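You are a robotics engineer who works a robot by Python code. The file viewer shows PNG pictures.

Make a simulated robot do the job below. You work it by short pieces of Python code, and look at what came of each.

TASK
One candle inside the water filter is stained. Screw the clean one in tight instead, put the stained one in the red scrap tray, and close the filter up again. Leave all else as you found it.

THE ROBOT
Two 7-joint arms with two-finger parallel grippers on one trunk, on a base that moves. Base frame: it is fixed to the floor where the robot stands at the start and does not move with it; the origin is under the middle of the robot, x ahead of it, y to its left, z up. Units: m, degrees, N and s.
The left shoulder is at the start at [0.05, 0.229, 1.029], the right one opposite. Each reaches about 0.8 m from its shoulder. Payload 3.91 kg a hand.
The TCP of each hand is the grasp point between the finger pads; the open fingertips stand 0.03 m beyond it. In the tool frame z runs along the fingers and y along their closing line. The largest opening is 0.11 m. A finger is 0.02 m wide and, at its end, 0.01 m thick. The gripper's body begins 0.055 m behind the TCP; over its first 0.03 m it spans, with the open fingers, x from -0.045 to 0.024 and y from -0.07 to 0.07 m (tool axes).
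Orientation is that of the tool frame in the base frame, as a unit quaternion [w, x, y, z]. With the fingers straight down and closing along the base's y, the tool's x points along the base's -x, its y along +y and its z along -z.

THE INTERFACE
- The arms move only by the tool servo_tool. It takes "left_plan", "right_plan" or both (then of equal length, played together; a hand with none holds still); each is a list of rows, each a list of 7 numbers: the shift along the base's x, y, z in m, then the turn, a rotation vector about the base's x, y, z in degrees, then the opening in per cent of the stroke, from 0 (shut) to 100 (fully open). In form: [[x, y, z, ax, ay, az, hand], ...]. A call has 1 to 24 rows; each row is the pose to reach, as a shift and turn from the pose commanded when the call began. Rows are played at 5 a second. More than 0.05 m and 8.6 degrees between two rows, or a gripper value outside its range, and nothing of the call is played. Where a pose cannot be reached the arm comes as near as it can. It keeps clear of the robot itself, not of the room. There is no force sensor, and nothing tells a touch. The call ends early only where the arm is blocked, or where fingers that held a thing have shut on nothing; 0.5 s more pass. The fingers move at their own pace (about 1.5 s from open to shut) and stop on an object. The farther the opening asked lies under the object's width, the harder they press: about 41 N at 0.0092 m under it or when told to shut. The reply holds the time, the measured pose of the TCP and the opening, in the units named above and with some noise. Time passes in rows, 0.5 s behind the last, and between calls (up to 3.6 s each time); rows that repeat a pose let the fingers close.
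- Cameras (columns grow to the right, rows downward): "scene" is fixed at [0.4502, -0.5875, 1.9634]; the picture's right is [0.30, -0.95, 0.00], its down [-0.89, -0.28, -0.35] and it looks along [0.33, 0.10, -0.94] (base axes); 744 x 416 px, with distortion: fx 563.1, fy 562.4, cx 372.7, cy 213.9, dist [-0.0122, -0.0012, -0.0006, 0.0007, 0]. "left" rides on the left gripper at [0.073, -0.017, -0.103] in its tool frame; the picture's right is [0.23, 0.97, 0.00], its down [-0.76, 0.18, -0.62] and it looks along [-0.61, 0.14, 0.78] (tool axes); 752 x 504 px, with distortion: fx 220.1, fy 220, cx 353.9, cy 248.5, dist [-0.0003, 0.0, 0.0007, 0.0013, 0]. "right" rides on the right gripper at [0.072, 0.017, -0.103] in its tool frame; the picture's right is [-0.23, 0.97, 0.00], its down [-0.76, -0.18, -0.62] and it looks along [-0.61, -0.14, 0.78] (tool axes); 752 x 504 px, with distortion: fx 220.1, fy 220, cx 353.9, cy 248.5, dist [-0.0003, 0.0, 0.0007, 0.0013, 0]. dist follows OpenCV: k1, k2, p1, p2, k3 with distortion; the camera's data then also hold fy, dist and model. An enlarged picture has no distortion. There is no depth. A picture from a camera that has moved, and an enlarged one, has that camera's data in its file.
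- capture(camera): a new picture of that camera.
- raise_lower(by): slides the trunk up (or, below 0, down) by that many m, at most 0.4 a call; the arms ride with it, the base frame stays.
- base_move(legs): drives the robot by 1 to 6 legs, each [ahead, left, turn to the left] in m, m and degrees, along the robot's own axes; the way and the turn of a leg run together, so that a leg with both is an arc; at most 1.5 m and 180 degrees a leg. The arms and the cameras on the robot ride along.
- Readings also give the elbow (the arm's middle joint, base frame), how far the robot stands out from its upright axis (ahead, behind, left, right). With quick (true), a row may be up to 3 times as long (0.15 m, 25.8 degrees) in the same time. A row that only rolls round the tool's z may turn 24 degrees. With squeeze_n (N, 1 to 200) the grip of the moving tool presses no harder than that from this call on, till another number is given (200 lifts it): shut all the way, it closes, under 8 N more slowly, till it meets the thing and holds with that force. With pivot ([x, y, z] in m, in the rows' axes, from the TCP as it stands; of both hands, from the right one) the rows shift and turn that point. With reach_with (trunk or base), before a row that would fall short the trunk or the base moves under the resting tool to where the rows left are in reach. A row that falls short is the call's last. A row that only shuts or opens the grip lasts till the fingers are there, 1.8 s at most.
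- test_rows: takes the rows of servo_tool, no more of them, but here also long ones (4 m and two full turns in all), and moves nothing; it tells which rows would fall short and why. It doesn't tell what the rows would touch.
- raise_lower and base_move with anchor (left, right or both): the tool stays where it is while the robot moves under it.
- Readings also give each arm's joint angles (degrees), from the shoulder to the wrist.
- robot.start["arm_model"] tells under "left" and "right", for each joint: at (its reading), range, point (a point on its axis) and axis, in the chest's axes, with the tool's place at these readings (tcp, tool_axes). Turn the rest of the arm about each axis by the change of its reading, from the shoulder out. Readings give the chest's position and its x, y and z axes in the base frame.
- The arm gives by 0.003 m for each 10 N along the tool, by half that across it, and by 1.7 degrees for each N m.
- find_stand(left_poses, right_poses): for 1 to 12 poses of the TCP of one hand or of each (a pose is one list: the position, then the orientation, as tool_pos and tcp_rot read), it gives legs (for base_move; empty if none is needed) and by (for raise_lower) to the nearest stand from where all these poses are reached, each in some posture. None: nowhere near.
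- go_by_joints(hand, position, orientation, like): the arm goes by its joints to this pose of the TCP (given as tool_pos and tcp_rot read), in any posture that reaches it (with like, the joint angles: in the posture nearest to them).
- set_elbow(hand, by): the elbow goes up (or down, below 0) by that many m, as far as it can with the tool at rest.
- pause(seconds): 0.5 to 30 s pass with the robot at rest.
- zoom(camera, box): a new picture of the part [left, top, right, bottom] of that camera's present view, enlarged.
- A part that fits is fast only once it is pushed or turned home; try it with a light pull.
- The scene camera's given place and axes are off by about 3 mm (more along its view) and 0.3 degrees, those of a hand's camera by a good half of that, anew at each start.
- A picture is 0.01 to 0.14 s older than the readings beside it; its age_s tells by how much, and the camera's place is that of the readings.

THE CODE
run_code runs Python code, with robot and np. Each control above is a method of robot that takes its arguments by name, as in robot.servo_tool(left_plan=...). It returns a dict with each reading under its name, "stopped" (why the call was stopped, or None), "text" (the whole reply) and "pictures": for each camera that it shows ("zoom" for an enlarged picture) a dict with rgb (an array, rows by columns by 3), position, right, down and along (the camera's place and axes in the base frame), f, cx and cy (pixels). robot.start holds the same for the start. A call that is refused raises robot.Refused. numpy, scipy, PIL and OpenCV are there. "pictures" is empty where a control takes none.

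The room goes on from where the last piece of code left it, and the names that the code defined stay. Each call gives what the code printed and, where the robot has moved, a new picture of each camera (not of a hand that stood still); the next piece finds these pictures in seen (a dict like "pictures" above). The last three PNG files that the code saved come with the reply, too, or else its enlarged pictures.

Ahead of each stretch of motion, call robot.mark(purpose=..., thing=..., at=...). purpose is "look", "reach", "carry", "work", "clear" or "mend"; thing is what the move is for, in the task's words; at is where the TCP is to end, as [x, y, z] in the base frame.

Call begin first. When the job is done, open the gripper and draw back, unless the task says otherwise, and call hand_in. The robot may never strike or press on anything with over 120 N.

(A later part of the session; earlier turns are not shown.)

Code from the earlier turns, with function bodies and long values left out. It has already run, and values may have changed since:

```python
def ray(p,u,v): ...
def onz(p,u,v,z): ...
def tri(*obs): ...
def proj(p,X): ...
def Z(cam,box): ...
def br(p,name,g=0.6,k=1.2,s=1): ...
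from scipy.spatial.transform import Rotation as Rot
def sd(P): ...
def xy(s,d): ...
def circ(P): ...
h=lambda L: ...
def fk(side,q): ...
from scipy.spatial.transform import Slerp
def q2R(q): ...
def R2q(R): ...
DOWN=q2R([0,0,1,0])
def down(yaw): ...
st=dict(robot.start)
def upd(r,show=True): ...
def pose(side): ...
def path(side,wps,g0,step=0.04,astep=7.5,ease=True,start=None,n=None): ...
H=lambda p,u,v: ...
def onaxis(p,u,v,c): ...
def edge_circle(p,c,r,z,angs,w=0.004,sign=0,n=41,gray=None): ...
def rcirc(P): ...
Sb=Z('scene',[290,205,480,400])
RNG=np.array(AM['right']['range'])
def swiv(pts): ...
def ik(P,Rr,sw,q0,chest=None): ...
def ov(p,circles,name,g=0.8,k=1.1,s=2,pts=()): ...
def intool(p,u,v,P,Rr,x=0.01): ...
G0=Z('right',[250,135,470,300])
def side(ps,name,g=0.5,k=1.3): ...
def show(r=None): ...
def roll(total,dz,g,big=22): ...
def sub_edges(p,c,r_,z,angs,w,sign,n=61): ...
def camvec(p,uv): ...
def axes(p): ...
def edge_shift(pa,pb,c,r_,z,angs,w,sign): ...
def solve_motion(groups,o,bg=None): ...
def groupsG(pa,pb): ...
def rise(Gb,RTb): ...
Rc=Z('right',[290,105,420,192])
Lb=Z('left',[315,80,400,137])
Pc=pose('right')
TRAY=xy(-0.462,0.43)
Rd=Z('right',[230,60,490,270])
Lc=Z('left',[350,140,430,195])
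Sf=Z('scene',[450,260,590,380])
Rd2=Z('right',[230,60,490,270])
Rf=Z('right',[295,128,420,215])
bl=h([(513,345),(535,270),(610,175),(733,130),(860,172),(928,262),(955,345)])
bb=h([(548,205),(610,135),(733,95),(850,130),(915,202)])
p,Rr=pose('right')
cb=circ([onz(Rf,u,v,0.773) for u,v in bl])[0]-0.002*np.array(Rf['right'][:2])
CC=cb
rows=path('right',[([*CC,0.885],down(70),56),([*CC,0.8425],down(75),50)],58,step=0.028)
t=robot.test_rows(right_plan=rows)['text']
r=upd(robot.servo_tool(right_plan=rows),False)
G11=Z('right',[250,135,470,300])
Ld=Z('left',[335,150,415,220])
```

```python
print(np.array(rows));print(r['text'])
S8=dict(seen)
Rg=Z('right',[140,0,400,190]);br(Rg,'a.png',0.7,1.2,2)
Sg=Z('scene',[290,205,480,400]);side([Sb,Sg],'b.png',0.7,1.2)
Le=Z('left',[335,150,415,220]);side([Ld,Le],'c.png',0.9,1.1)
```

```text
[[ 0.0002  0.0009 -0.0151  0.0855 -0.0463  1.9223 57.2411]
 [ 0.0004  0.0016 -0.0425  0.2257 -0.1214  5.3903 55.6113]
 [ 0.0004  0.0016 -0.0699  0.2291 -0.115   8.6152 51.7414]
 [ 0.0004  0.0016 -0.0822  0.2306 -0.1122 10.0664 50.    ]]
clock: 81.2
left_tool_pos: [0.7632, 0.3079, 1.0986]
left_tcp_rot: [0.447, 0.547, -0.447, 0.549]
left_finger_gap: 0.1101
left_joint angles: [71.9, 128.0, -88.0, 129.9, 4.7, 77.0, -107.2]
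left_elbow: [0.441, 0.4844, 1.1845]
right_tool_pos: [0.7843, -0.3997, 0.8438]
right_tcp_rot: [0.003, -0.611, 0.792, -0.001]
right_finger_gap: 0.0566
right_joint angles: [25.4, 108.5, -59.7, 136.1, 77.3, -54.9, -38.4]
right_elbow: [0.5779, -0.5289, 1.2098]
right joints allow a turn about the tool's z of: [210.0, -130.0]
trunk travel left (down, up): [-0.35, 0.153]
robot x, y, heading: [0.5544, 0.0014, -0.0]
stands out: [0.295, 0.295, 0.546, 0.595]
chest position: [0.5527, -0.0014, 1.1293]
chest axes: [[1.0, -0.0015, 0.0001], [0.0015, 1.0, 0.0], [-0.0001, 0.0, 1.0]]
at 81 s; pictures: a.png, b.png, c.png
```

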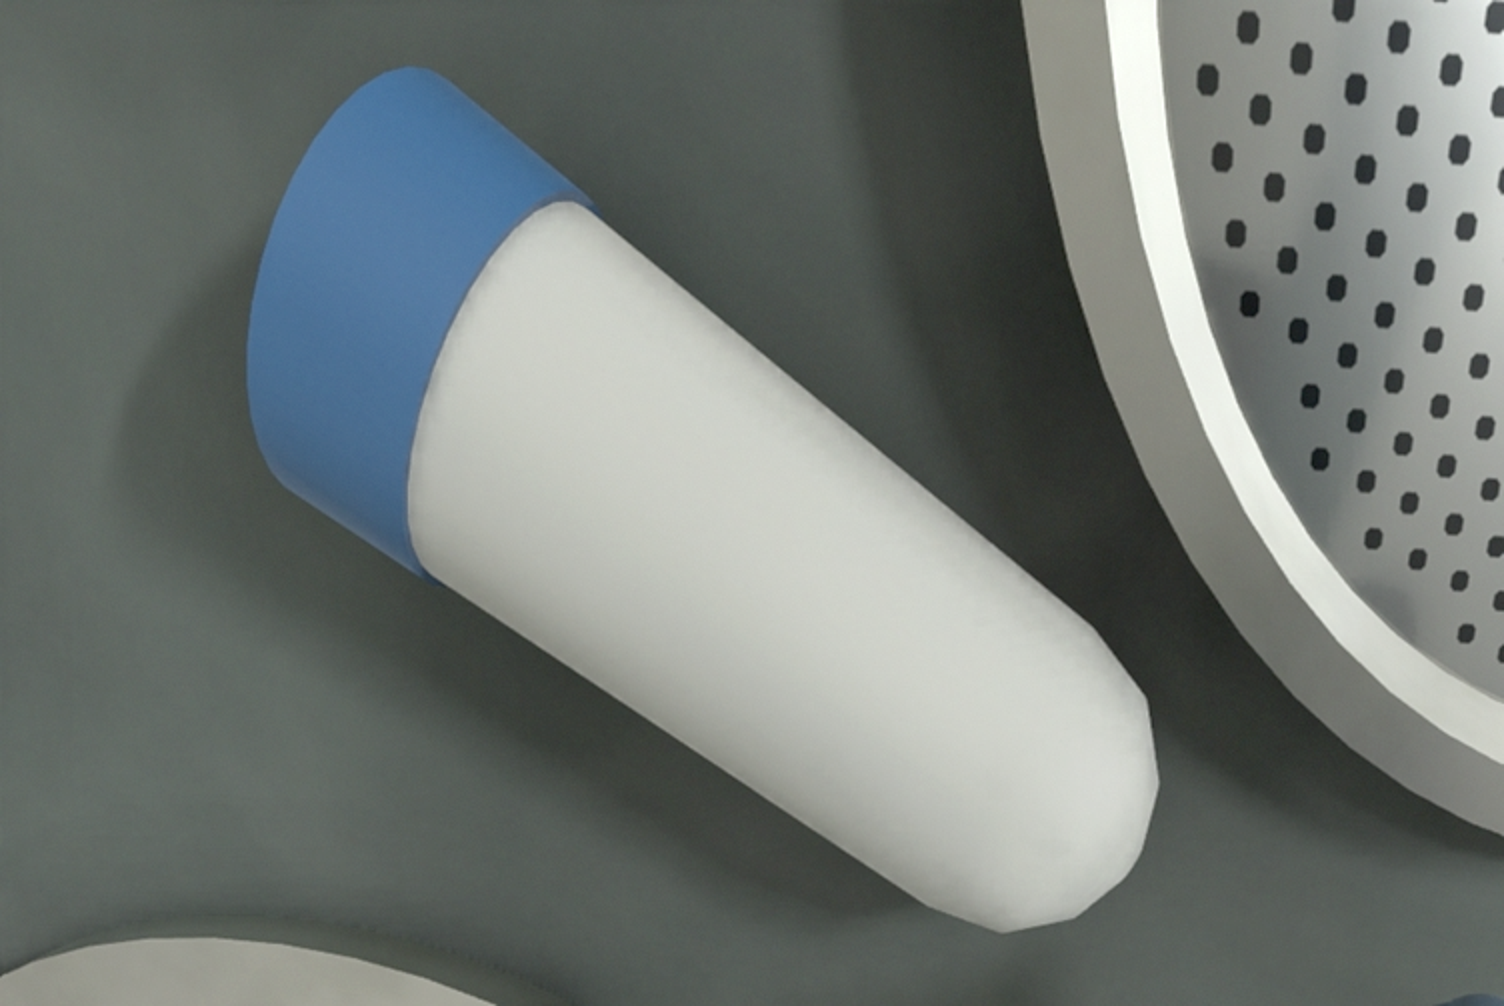

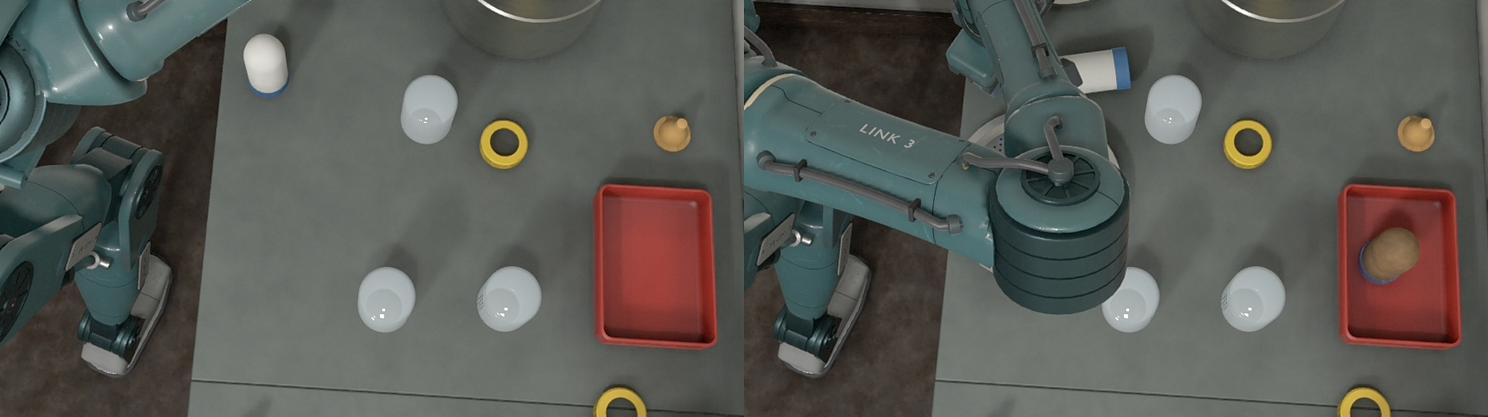

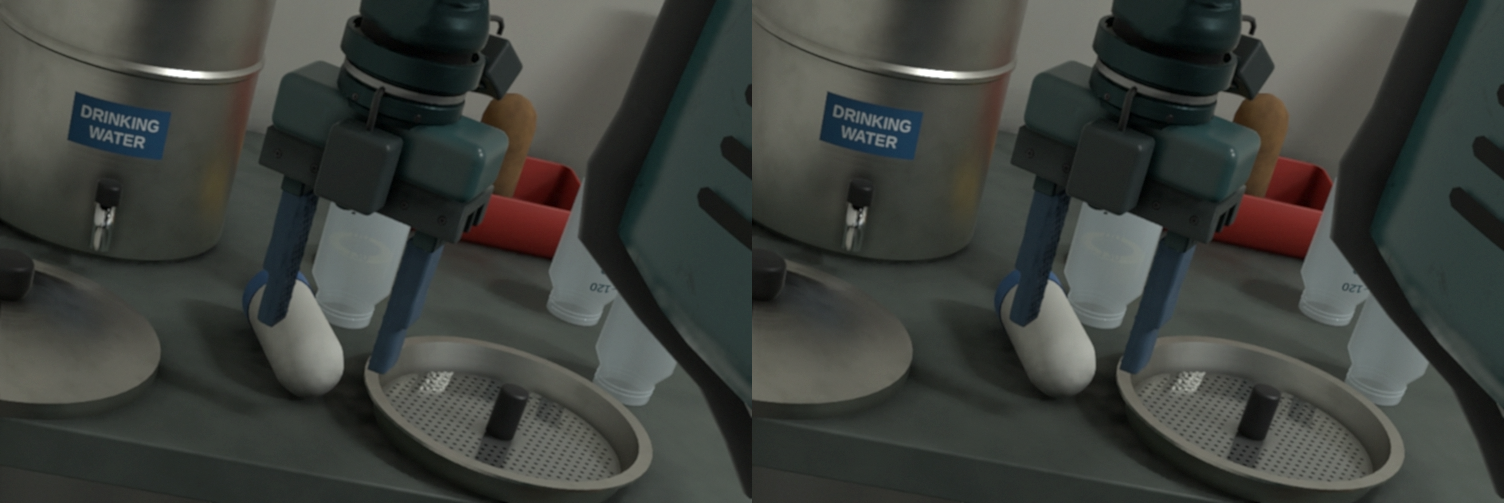

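```python
dome=onz(*H(Rg,1020,760),0.778);ringc=(onz(*H(Rg,590,203),0.779)+onz(*H(Rg,425,572),0.779))/2;foot=(onz(*H(Rg,440,77),0.779)+onz(*H(Rg,283,483),0.779))/2
print(dome,ringc,foot,sd(dome),sd(foot))
print('scene foot',onz(Sg,1128-744,68,0.779),'dome L',tri(H(Rg,1020,760),(Le,312,363)))
# silhouette planes
def plane(p,a,b):
    o,d1=ray(*H(p,*a));_,d2=ray(*H(p,*b));n=np.cross(d1,d2);return o,n/np.linalg.norm(n)
o,n1=plane(Rg,(605,219),(1088,622));_,n2=plane(Rg,(445,585),(925,904))
ax=np.cross(n1,n2);ax/=np.linalg.norm(ax);ax*=np.sign(-ax[1]);print('axis',ax,np.degrees(np.arctan2(ax[1],ax[0])))
nm=n1+n2;a2=np.cross(nm,[0,0,1]);a2/=np.linalg.norm(a2);a2*=np.sign(-a2[1]);print(a2,np.degrees(np.arctan2(a2[1],a2[0])))
AX=a2
def tilted(az,phi):
    """tool z along azimuth az, phi below the horizontal; tool x is up/forward"""
    hx=np.array([np.cos(np.radians(az)),np.sin(np.radians(az)),0]);c,s=np.cos(np.radians(phi)),np.sin(np.radians(phi))
    z=c*hx-s*np.array([0,0,1.]);x=s*hx+c*np.array([0,0,1.]);return Rot.from_matrix(np.c_[x,np.cross(z,x),z])
AZ=np.degrees(np.arctan2(AX[1],AX[0]))
def table(n,P,Rr,sws=(30,45,60,75)):
    q=st['right_joint angles']
    for sw in sws:
        q,c,pts=ik(np.array(P),Rr,sw,q);m=np.minimum(q-RNG[:,0],RNG[:,1]-q)
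        print(n,sw,np.round(q),'margin',round(m.min()),'j',m.argmin()+1,'elbow',np.round(pts[3],2),'wrist',np.round(pts[5],2),'' if c<1e-3 else 'X')
g=dome+AX*0.02
for phi in (45,55,65):
    Rr=tilted(AZ,phi);table(f'pick{phi}',g-Rr.apply([0,0,0.012]),Rr)
    Rr=tilted(AZ,phi+90);table(f'place{phi}',np.array([0.805,-0.46,0.818])-Rr.apply([0,0,0.012]),Rr)
```

```text
[ 0.7891 -0.4426  0.778 ] [ 0.8202 -0.5016  0.779 ] [ 0.827  -0.5153  0.779 ] [-0.299   0.0944] [-0.28    0.1743]
scene foot [ 0.8288 -0.5095  0.779 ] dome L (array([ 0.7875, -0.4431,  0.7821]), [0.0005874215294974285, 0.000587421529497591])
axis [ 0.4162 -0.9077  0.0535] -65.36854911382245
[ 0.4309 -0.9024  0.    ] -64.4766118983768
pick45 30 [-67. 117.  -2. 136.  15. -82. -13.] margin -1 j 1 elbow [ 0.74 -0.51  1.17] wrist [ 0.74 -0.33  0.92] 
pick45 45 [-68. 103.   5. 136.  11. -85. -27.] margin -2 j 1 elbow [ 0.68 -0.53  1.14] wrist [ 0.74 -0.33  0.92] 
pick45 60 [-164.   92.  107.  136.    7.  -88.  -41.] margin -98 j 1 elbow [ 0.62 -0.54  1.1 ] wrist [ 0.74 -0.33  0.92] 
pick45 75 [-227.  104.  176.  136.    2.  -89.  -55.] margin -161 j 1 elbow [ 0.56 -0.53  1.06] wrist [ 0.74 -0.33  0.92] 
place45 30 [ -44.  113.  -15.   85.  159.  -73. -154.] margin 5 j 5 elbow [ 0.7  -0.52  1.2 ] wrist [ 0.87 -0.59  0.96] 
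place45 45 [ -37.  103.  -10.   85.  146.  -78. -144.] margin 18 j 5 elbow [ 0.66 -0.53  1.17] wrist [ 0.87 -0.59  0.96] 
place45 60 [ -21.   93.  -15.   85.  134.  -84. -136.] margin 30 j 5 elbow [ 0.62 -0.54  1.13] wrist [ 0.87 -0.59  0.96] 
place45 75 [ -34.   83.   10.   85.  123.  -92. -130.] margin 23 j 6 elbow [ 0.6  -0.54  1.09] wrist [ 0.87 -0.59  0.96] 
pick55 30 [-50. 116. -15. 136.  20. -66. -19.] margin 8 j 4 elbow [ 0.72 -0.51  1.2 ] wrist [ 0.75 -0.36  0.94] 
pick55 45 [-38. 103. -20. 136.  20. -71. -34.] margin 8 j 4 elbow [ 0.66 -0.53  1.17] wrist [ 0.75 -0.36  0.94] 
pick55 60 [  52.   94. -103.  136.   19.  -76.  -47.] margin 8 j 4 elbow [ 0.6  -0.54  1.13] wrist [ 0.75 -0.36  0.94] 
pick55 75 [ 116.  105. -161.  136.   16.  -80.  -61.] margin -14 j 3 elbow [ 0.55 -0.53  1.08] wrist [ 0.75 -0.36  0.94] 
place55 30 [ -60.  111.   -0.   76.  163.  -85. -156.] margin 1 j 5 elbow [ 0.71 -0.52  1.17] wrist [ 0.88 -0.61  0.93] 
place55 45 [ -65.  102.   16.   76.  151.  -89. -148.] margin 1 j 1 elbow [ 0.67 -0.53  1.14] wrist [ 0.88 -0.61  0.93] 
place55 60 [-111.   95.   74.   76.  139.  -94. -140.] margin -45 j 1 elbow [ 0.64 -0.54  1.11] wrist [ 0.88 -0.61  0.93] 
place55 75 [-182.   99.  157.   76.  128. -101. -134.] margin -116 j 1 elbow [ 0.62 -0.53  1.07] wrist [ 0.88 -0.61  0.93] 
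pick65 30 [-36. 117. -25. 134.  28. -51. -28.] margin 10 j 4 elbow [ 0.7  -0.51  1.23] wrist [ 0.76 -0.38  0.96] 
pick65 45 [-17. 105. -37. 134.  32. -58. -43.] margin 10 j 4 elbow [ 0.64 -0.53  1.19] wrist [ 0.76 -0.38  0.96] 
pick65 60 [ 46.  98. -92. 134.  33. -65. -57.] margin 10 j 4 elbow [ 0.58 -0.54  1.15] wrist [ 0.76 -0.38  0.96] 
pick65 75 [ 105.  106. -144.  134.   32.  -73.  -69.] margin 3 j 3 elbow [ 0.54 -0.53  1.09] wrist [ 0.76 -0.38  0.96] 
place65 30 [ -80.  110.   18.   65.  166.  -97. -158.] margin -14 j 1 elbow [ 0.72 -0.52  1.13] wrist [ 0.88 -0.63  0.9 ] 
place65 45 [ -94.  103.   44.   65.  154. -100. -151.] margin -28 j 1 elbow [ 0.69 -0.53  1.11] wrist [ 0.88 -0.63  0.9 ] 
place65 60 [-131.  100.   93.   65.  143. -104. -143.] margin -65 j 1 elbow [ 0.66 -0.53  1.08] wrist [ 0.88 -0.63  0.9 ] 
place65 75 [-166.  104.  139.   65.  133. -110. -137.] margin -100 j 1 elbow [ 0.64 -0.53  1.05] wrist [ 0.88 -0.63  0.9 ]
at 81 s; pictures: none, as the robot has not moved
```

```python
def jac(q):
    t,M,_=fk('right',q);J=[]
    for i in range(7):
        q2=np.array(q,float);q2[i]+=0.01;t2,M2,_=fk('right',q2)
        J.append(np.r_[t2-t,Rot.from_matrix(M2@M.T).as_rotvec()]/np.radians(0.01))
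    return np.array(J).T
def follow(q,poses,chest=None,sub=6):
    ch=np.array(st['chest position']) if chest is None else np.array(chest);q=np.array(q,float);out=[]
    for P,Rr in poses:
        t,M,_=fk('right',q);t0=t+ch;R0=Rot.from_matrix(M);rv=(Rr*R0.inv()).as_rotvec()
        for k in range(1,sub+1):
            Pk=t0+(np.array(P)-t0)*k/sub;Rk=Rot.from_rotvec(rv*k/sub)*R0
            for _ in range(3):
                t,M,_=fk('right',q);e=np.r_[Pk-ch-t,(Rk*Rot.from_matrix(M).inv()).as_rotvec()]
                q=q+np.degrees(np.linalg.pinv(jac(q))@e)
        out.append(q.copy())
    return np.array(out)
qa=[33.5,118.4,-51.1,139.5,95.3,-63.6,-36.3];qb=st['right_joint angles']
print(follow(qa,[([*CC,0.8425],down(75))]),qb)
for f in np.linspace(0,1,5):print(fk('right',np.array(qa)*(1-f)+np.array(qb)*f)[0]+st['chest position'])
print(np.linalg.svd(jac(qb))[1])
```

```text
[[ 25.7293 108.0353 -59.815  135.8256  77.4007 -55.6679 -38.1224]] [25.4, 108.5, -59.7, 136.1, 77.3, -54.9, -38.4]
[ 0.7851 -0.4001  0.9253]
[ 0.7875 -0.4016  0.9053]
[ 0.7884 -0.4019  0.8849]
[ 0.7876 -0.4009  0.8642]
[ 0.785  -0.3986  0.8433]
[1.8086 1.6297 1.2685 0.2287 0.1504 0.1306]
at 81 s; pictures: none, as the robot has not moved
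```

```python
AZ=-64.8;AX=np.array([np.cos(np.radians(AZ)),np.sin(np.radians(AZ)),0])
dome=np.array([0.7895,-0.4425,0.780])
g=dome+AX*0.039
Rp=tilted(AZ,50);zp=Rp.apply([0,0,1]);Pp=g-0.018*zp
Ppre=Pp+np.array([0,0,0.05])-0.01*AX
PL=xy(-0.265,0.135);print(g,Pp,PL)
rz=lambda a:Rot.from_euler('z',a,degrees=True)
Rq=tilted(AZ,40)*rz(180);zq=Rq.apply([0,0,1]);Pq=np.array([*PL,0.759+0.039])-0.018*zq
Proll=np.array([0.85,-0.475,0.87])
YV=np.degrees(np.arctan2(*(tilted(AZ,90)*rz(180)*DOWN.inv()).apply([1,0,0])[:2][::-1]));print(YV)
seq=[(Ppre,Rp),(Pp,Rp),(Pp+[0.012,0,0.035],Rp),(Proll,tilted(AZ,48)*rz(30)),(Proll,tilted(AZ,46)*rz(90)),(Proll,tilted(AZ,43)*rz(150)),(Pq+[0,0,0.03],Rq),(Pq,Rq),(np.array([*PL,0.843]),down(YV)),(np.array([*PL,0.98]),down(YV+30)),(np.array([*PL,1.11]),down(YV+90))]
Q=follow(st['right_joint angles'],seq,sub=10);print(np.round(Q))
p,R0=pose('right')
rows=[[*map(float,P-p),*map(float,(Rr*R0.inv()).as_rotvec(degrees=True)),60] for P,Rr in seq]
try: print(robot.test_rows(right_plan=rows)['text'])
except robot.Refused as ex: print(ex)
```

```text
[ 0.8061 -0.4778  0.78  ] [ 0.8012 -0.4673  0.7938] [ 0.832  -0.4736]
-64.8
[[  13.  101.  -61.  143.   22.  -80.  -44.]
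 [  10.   94.  -63.  135.   15.  -78.  -43.]
 [  14.   98.  -60.  138.   22.  -79.  -47.]
 [  21.   98.  -55.  137.   30.  -83.  -26.]
 [  25.   96.  -59.  137.   28.  -85.   35.]
 [  28.   95.  -63.  138.   23.  -88.   96.]
 [  23.   90.  -69.  139.   12.  -93.  133.]
 [  21.   86.  -71.  134.    8.  -93.  134.]
 [  31.  104.  -60.  118.   88.  -60.   83.]
 [  40.  114.  -46.  121.  104.  -79.   47.]
 [  45.  108.  -23.  112.  112. -107.  -11.]]
every row is in reach
at 81 s; pictures: scene
```

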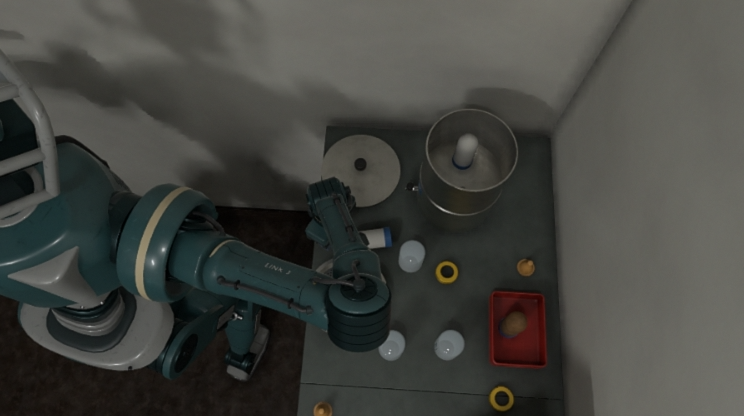

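```python
Ppre=Pp+np.array([0,0,0.04])+0.004*AX
p,R0=pose('right')
rows=path('right',[((p+Ppre)/2+[0,0,0.012],Slerp([0,1],Rot.concatenate([R0,Rp]))(0.5),60),(Ppre,Rp,65)],50,step=0.015,astep=5.5)
t=robot.test_rows(right_plan=rows)['text'];print(len(rows),t);assert t.startswith('every')
robot.mark(purpose='mend',thing='clean candle',at=list(map(float,Pp)))
r=upd(robot.servo_tool(right_plan=rows),False);show(r);print(Ppre,(pose('right')[1]*Rp.inv()).as_rotvec(degrees=True))
Rh=Z('right',[240,150,480,320]);Lf=Z('left',[335,150,415,220])
ov(Rh,[],'a.png',0.7,1.2,2,pts=[dome,g,dome+AX*0.078]);br(Lf,'b.png',0.9,1.1,1)
```

```text
12 every row is in reach
[ 0.8039 -0.4694  0.833 ] yaw 115.2 tilt [ 15.76 -33.59] gap 0.0697 chest [0.5528, -0.0015, 1.1293] q [12.0, 100.0, -60.4, 139.6, 20.6, -78.2, -45.0] None
[ 0.8029 -0.4709  0.8338] [-0.3328 -0.1378 -0.0455]
at 84 s; pictures: scene, right, a.png, b.png
```

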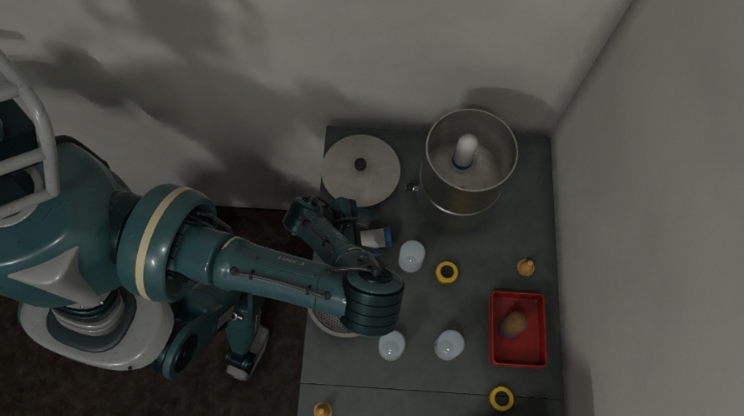

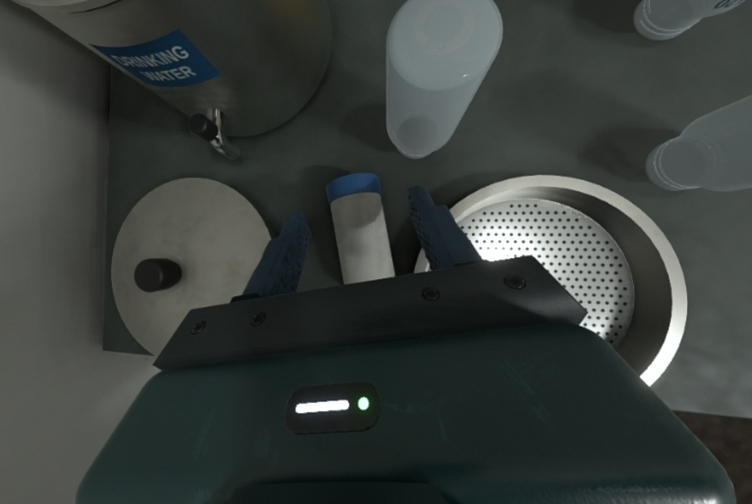

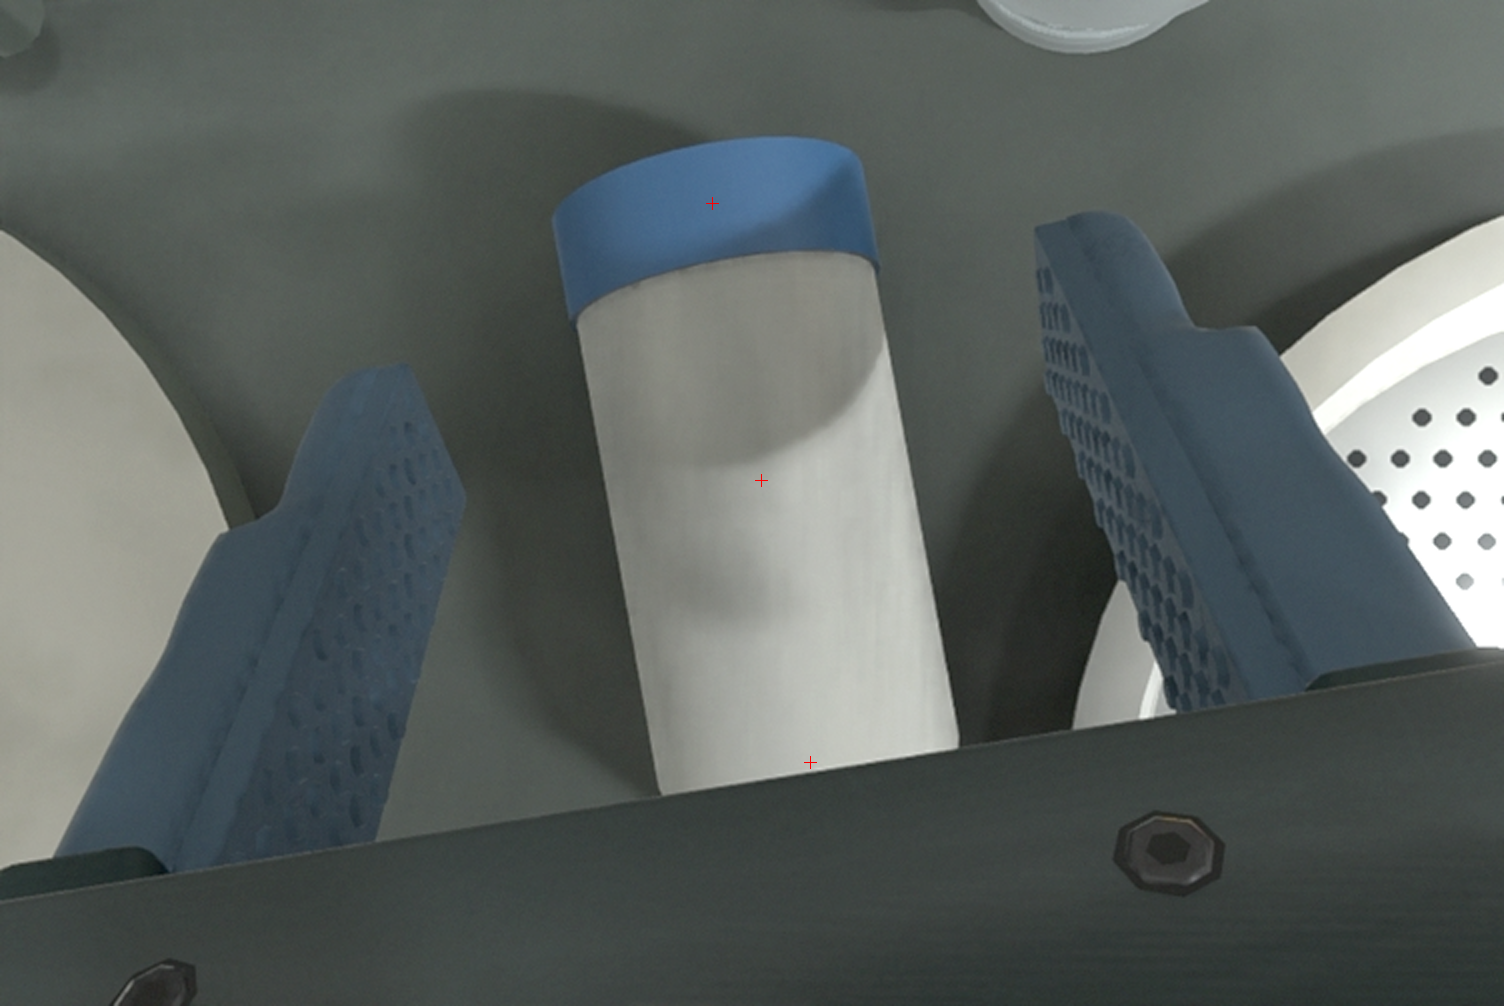

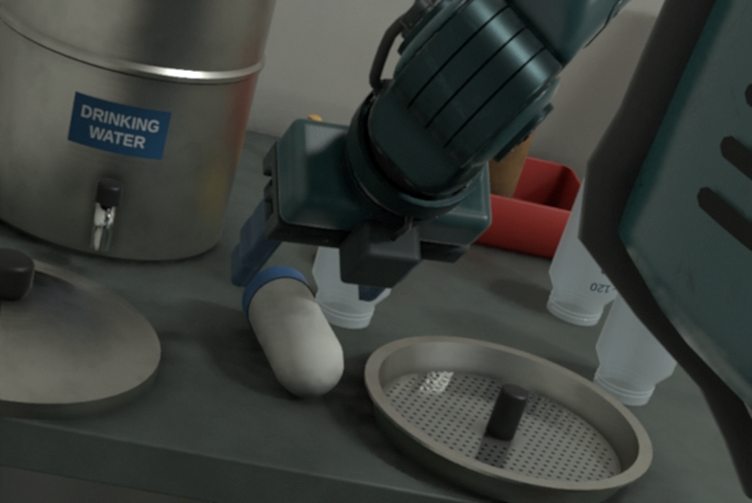

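```python
Pp2=Pp+0.002*AX+[0,0,0.0005]
rows=path('right',[(Pp2,Rp,60)],65,step=0.009)
r=upd(robot.servo_tool(right_plan=rows),False);show(r)
Ri=Z('right',[240,150,480,320])
assert r['stopped'] is None and np.linalg.norm(pose('right')[0]-Pp2)<0.004
r=upd(robot.servo_tool(right_plan=[[0,0,0,0,0,0,0]]),False);show(r)
Rj=Z('right',[240,150,480,320]);PICK=pose('right');Lg=Z('left',[335,150,415,220])
side([Ri,Rj],'a.png',0.7,1.2);br(Lg,'b.png',0.9,1.1,1)
```

```text
[ 0.801  -0.4692  0.7947] yaw 114.9 tilt [ 15.54 -33.28] gap 0.0666 chest [0.5528, -0.0015, 1.1293] q [9.4, 94.0, -62.5, 134.7, 15.4, -77.8, -43.4] None
[ 0.8012 -0.4691  0.7949] yaw 114.9 tilt [ 15.54 -33.28] gap 0.0396 chest [0.5528, -0.0015, 1.1293] q [9.4, 94.0, -62.5, 134.7, 15.4, -77.8, -43.4] None
at 87 s; pictures: scene, right, a.png, b.png
```

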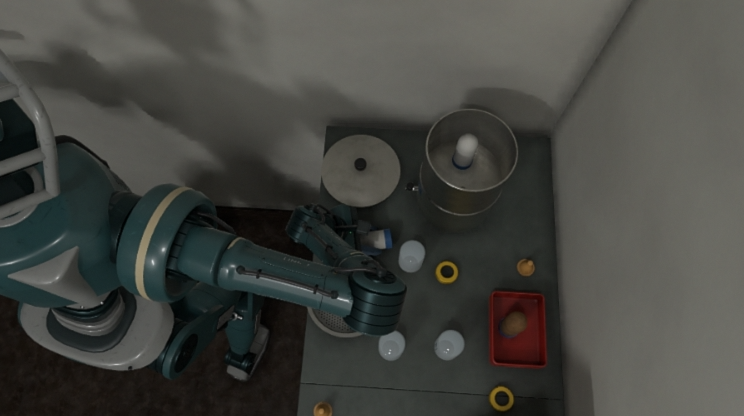

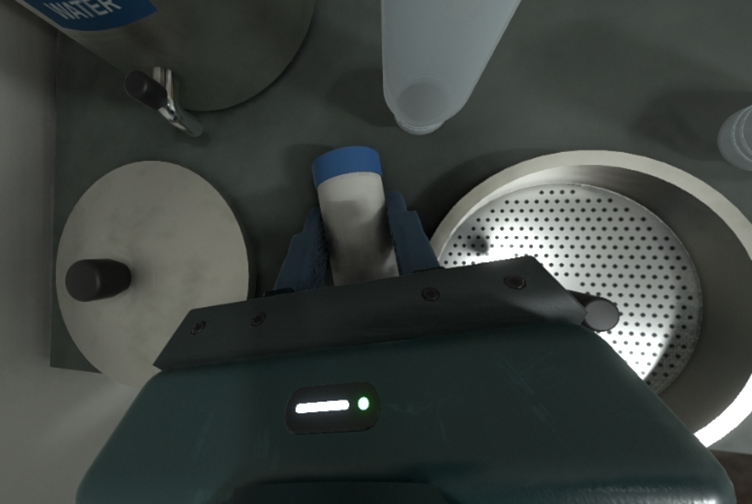

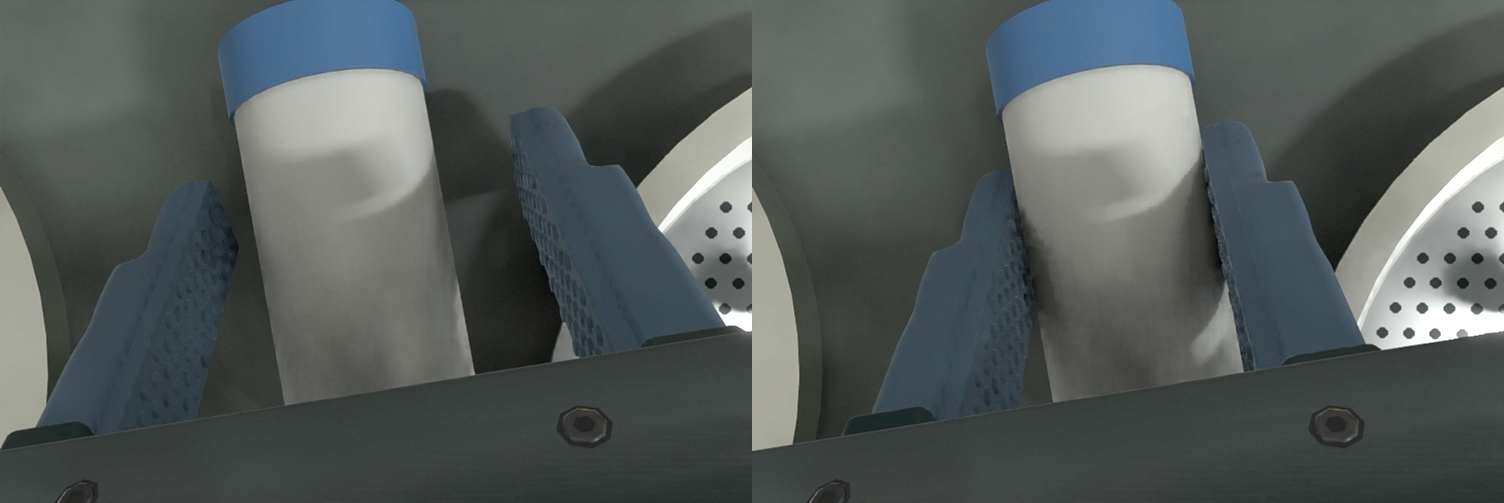

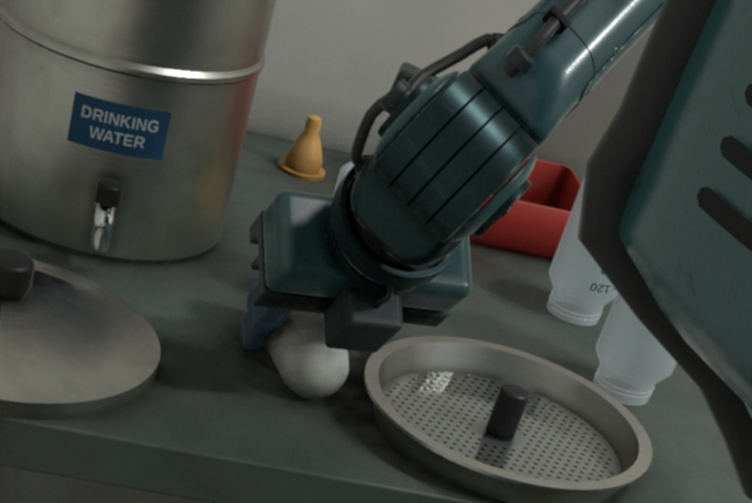

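```python
p,R0=pose('right')
R40=tilted(AZ,39.5)
rows=path('right',[(p+[0.008,-0.004,0.03],tilted(AZ,47),0),(Proll+0.005*AX,R40,0)],0,step=0.018,astep=5)
last=rows[-1];Ra_=Rot.from_rotvec(last[3:6],degrees=True)
for x in roll(180,0,0,16):
    Rk=R40*rz(x[5]);rows.append(last[:3]+list(map(float,(Rk*R0.inv()).as_rotvec(degrees=True)))+[0])
t=robot.test_rows(right_plan=rows)['text'];print(len(rows),t);assert t.startswith('every')
robot.mark(purpose='mend',thing='clean candle',at=list(map(float,Pq)))
r=upd(robot.servo_tool(right_plan=rows),False);show(r)
Rk_=Z('right',[250,135,470,300]);Lh=Z('left',[325,135,405,215]);Sh=Z('scene',[320,170,444,240])
br(Rk_,'a.png',0.7,1.2,2);br(Lh,'b.png',0.9,1.1,2);br(Sh,'c.png',0.7,1.2,2)
```

```text
20 every row is in reach
[ 0.8527 -0.4812  0.8696] yaw -64.2 tilt [ 18.79 -40.11] gap 0.0396 chest [0.5528, -0.0016, 1.1293] q [20.8, 93.3, -58.4, 136.9, 18.8, -90.8, 126.5] None
at 91 s; pictures: scene, right, a.png, b.png, c.png
```

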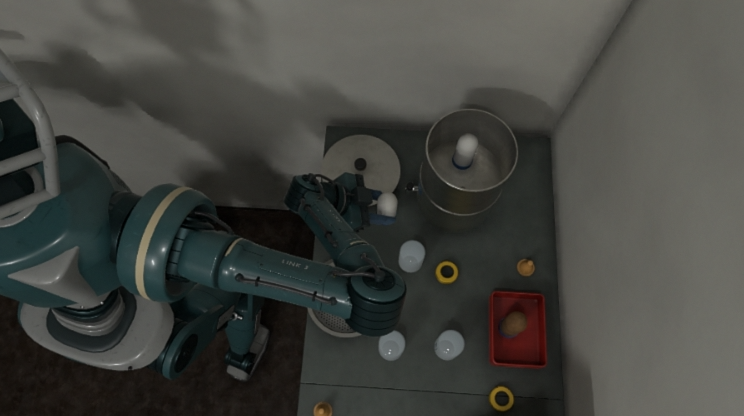

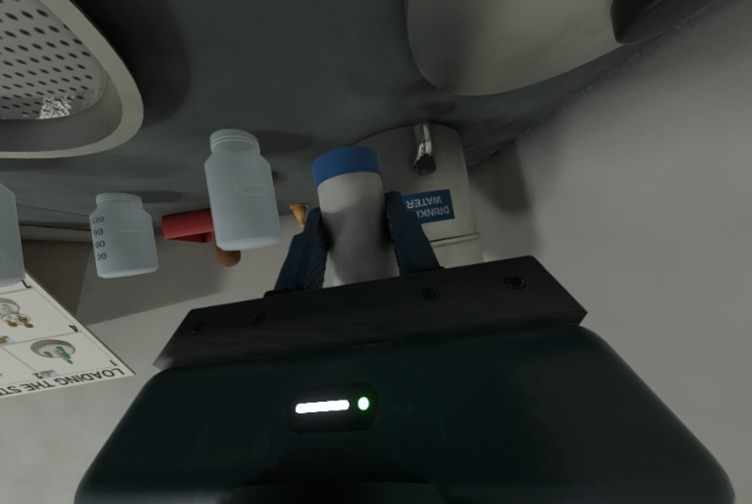

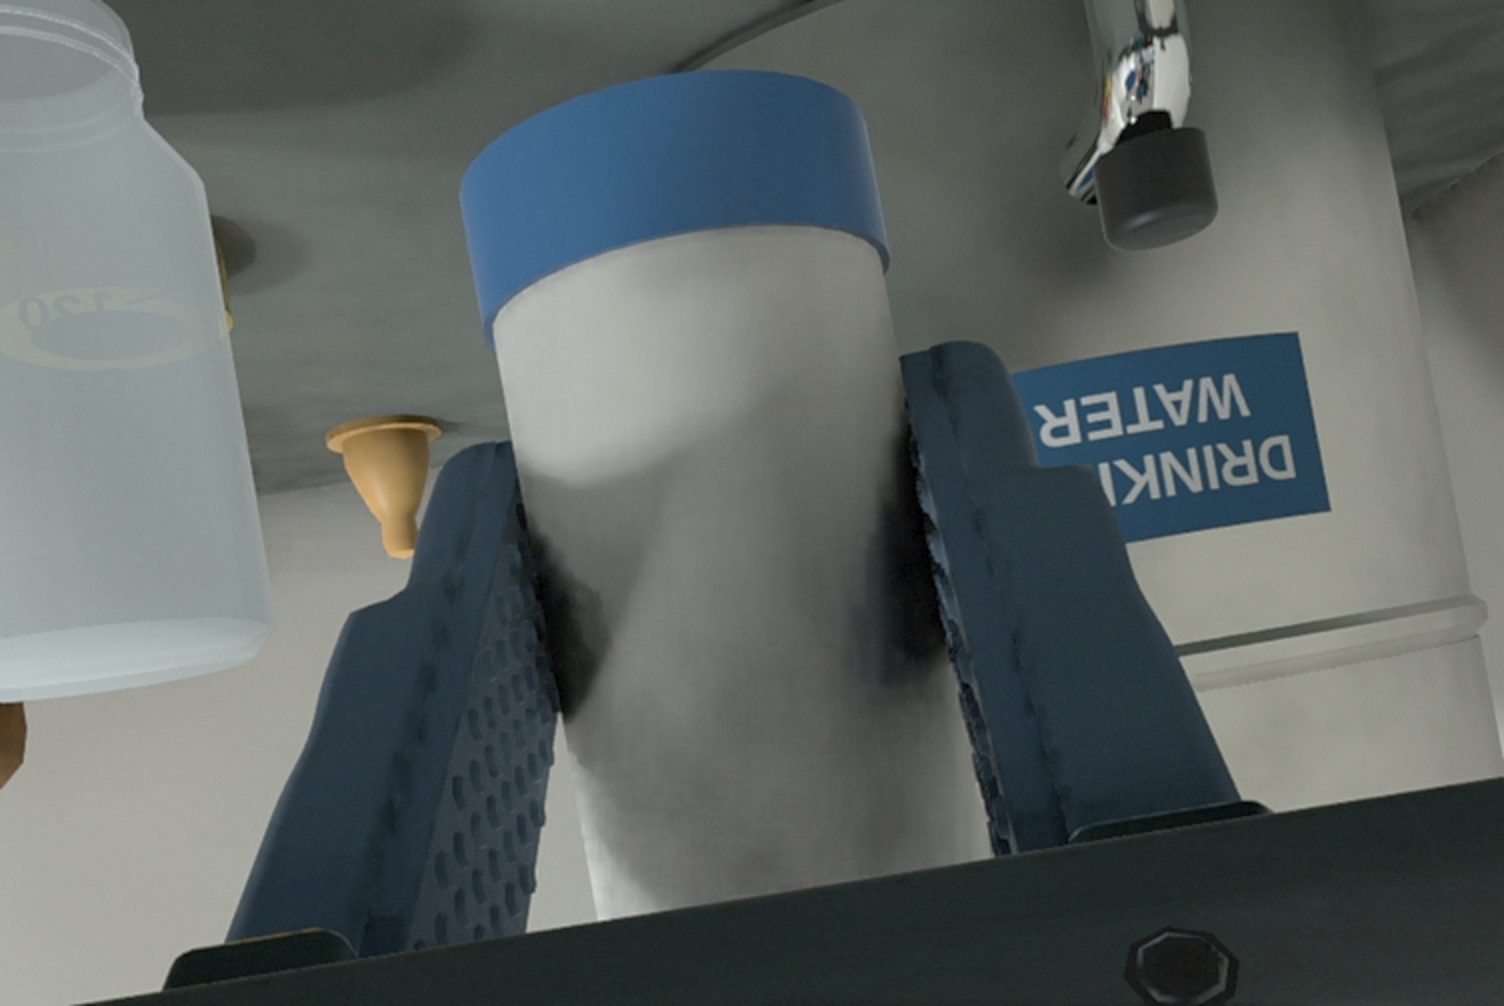

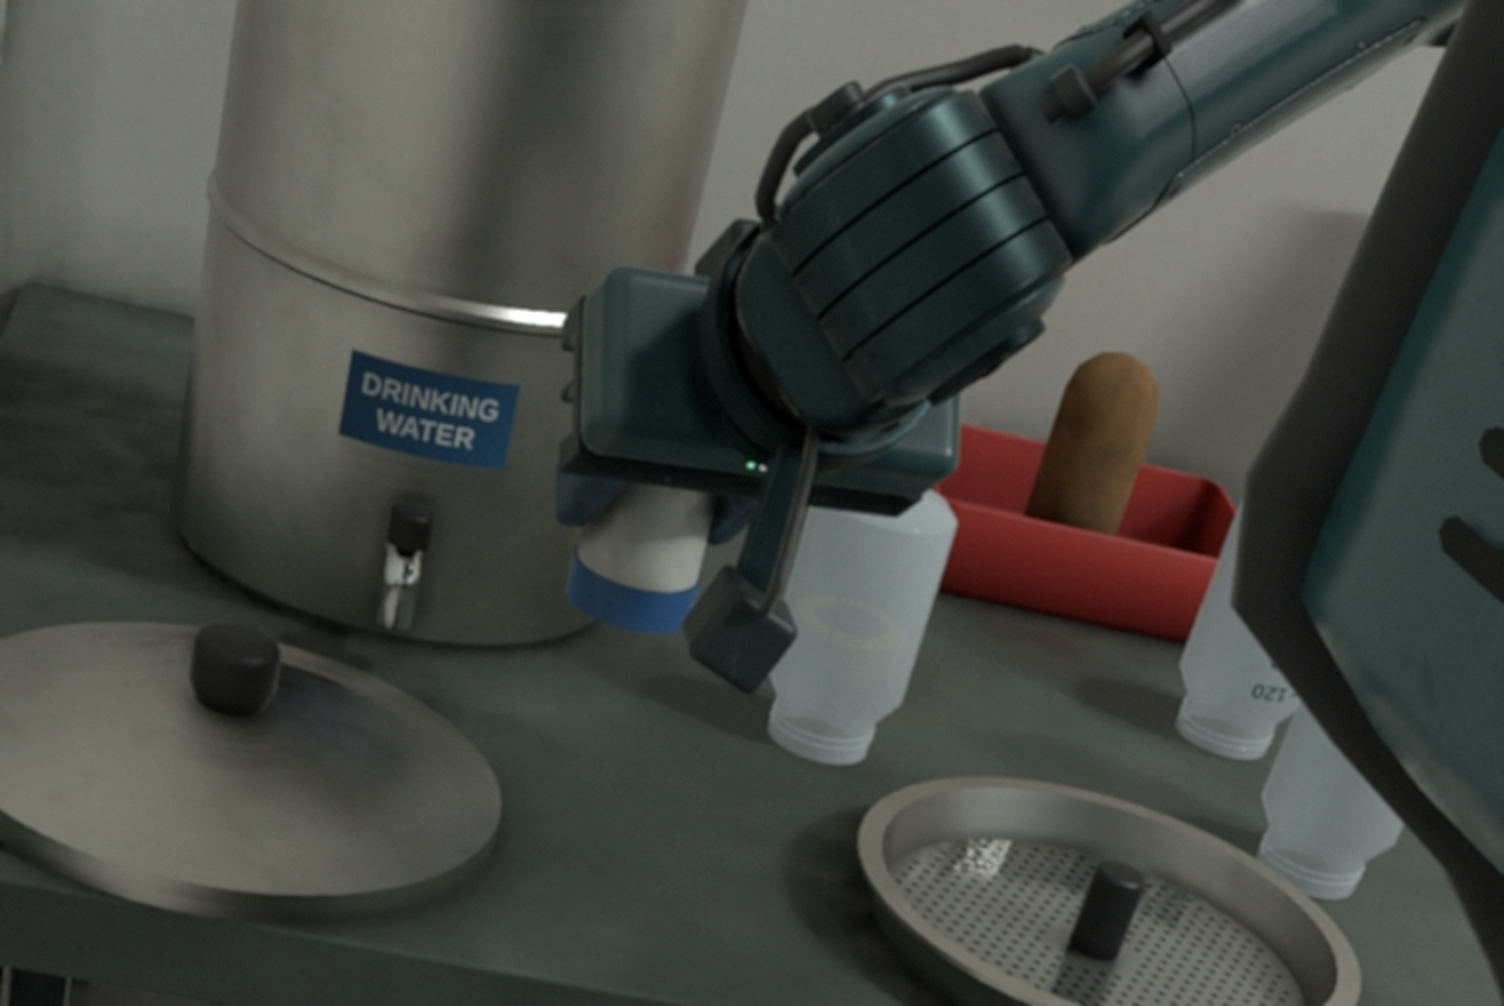

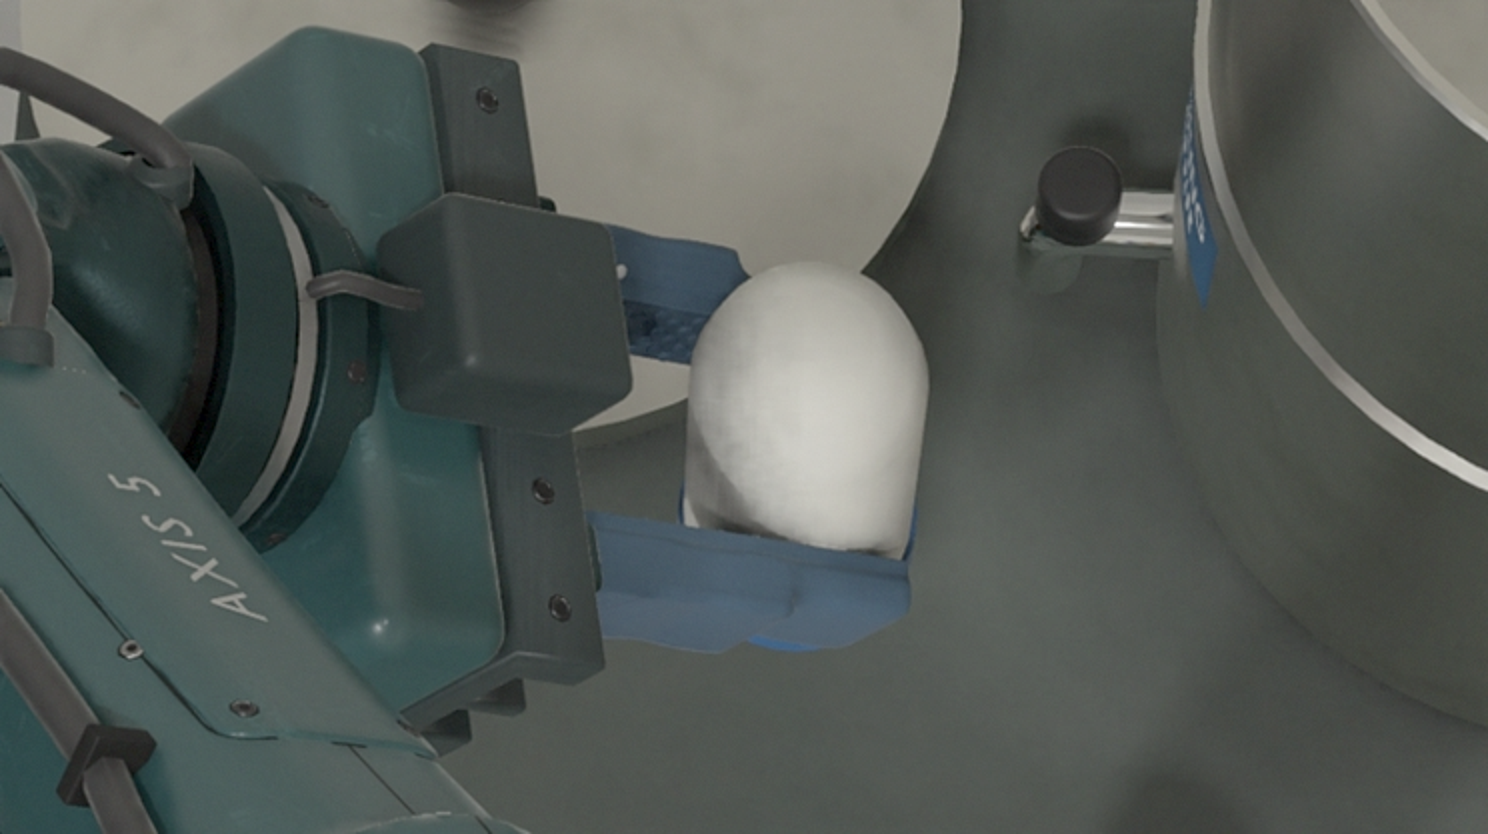

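```python
p,Rr=pose('right');print(Rr.apply([0,0,1]))
o,n1=plane(Rk_,(497,350),(598,915));_,n2=plane(Rk_,(886,280),(992,850))
a_=np.cross(n1,n2);a_/=np.linalg.norm(a_);print('axis hand cam',a_*np.sign(a_[2]))
_,m1=plane(Sh,(688,400),(684,500));_,m2=plane(Sh,(929,395),(911,520));nm=m1+m2;nm/=np.linalg.norm(nm);print('scene plane normal',nm,np.degrees(nm[2]))
a_=np.cross(nm,n1+n2);a_/=np.linalg.norm(a_);print('axis',a_*np.sign(a_[2]))
cax=p+0.017*Rr.apply([0,0,1])
fL=onaxis(*H(Rk_,459,197),cax);fR=onaxis(*H(Rk_,868,130),cax);print('foot',fL,fR,(fL+fR)/2,np.linalg.norm(fL-fR))
arc=h([(459,197),(475,160),(540,115),(620,84),(720,70),(800,76),(850,97),(868,130)])
for z in (0.815,0.818,0.821):print(z,circ([onz(Rk_,u,v,z) for u,v in arc]))
print('L foot',onaxis(*H(Lh,630,600),cax))
ov(Rk_,[(cax[:2],0.0212,0.818),(cax[:2],0.0212,0.832)],'a.png',0.7,1.2,1)
```

```text
[ 0.3279 -0.7001 -0.6343]
axis hand cam [0.0088 0.0018 1.    ]
scene plane normal [-0.2101  0.9776  0.0091] 0.5210632396951576
axis [ 0.0118 -0.0068  0.9999]
foot [ 0.8375 -0.4967  0.8186] [ 0.8781 -0.4827  0.8196] [ 0.8578 -0.4897  0.8191] 0.04292407979080499
0.815 (array([ 0.8622, -0.5021]), np.float64(0.023233180448323974), np.float64(0.00015043509808598566))
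0.818 (array([ 0.8598, -0.4952]), np.float64(0.022117987786851468), np.float64(0.0001432142133777579))
0.821 (array([ 0.8575, -0.4884]), np.float64(0.021002795125291136), np.float64(0.00013599332866973444))
L foot [ 0.854  -0.4935  0.8224]
at 91 s; pictures: a.png
```

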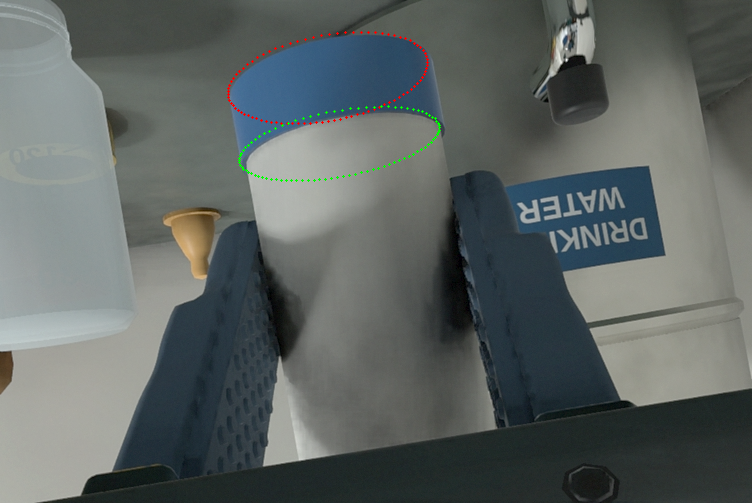

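```python
p,Rr=pose('right')
rows=path('right',[(p+[-0.013,0.005,-0.045],Rr,0)],0,step=0.014)
rows+=[[-0.013,0.005,z,0,0,0,0] for z in (-0.051,-0.056,-0.0605)]
t=robot.test_rows(right_plan=rows)['text'];print(len(rows),t);assert t.startswith('every')
r=upd(robot.servo_tool(right_plan=rows),False);show(r)
Rl=Z('right',[280,125,440,215]);Li=Z('left',[330,165,410,215])
br(Rl,'a.png',0.7,1.2,1);br(Li,'b.png',0.8,1.1,1)
```

```text
8 every row is in reach
[ 0.8401 -0.475   0.8093] yaw -64.3 tilt [ 18.85 -40.3 ] gap 0.0396 chest [0.5525, -0.0012, 1.1294] q [15.2, 86.1, -63.3, 131.2, 8.8, -90.5, 131.7] None
at 93 s; pictures: scene, right, a.png, b.png
```

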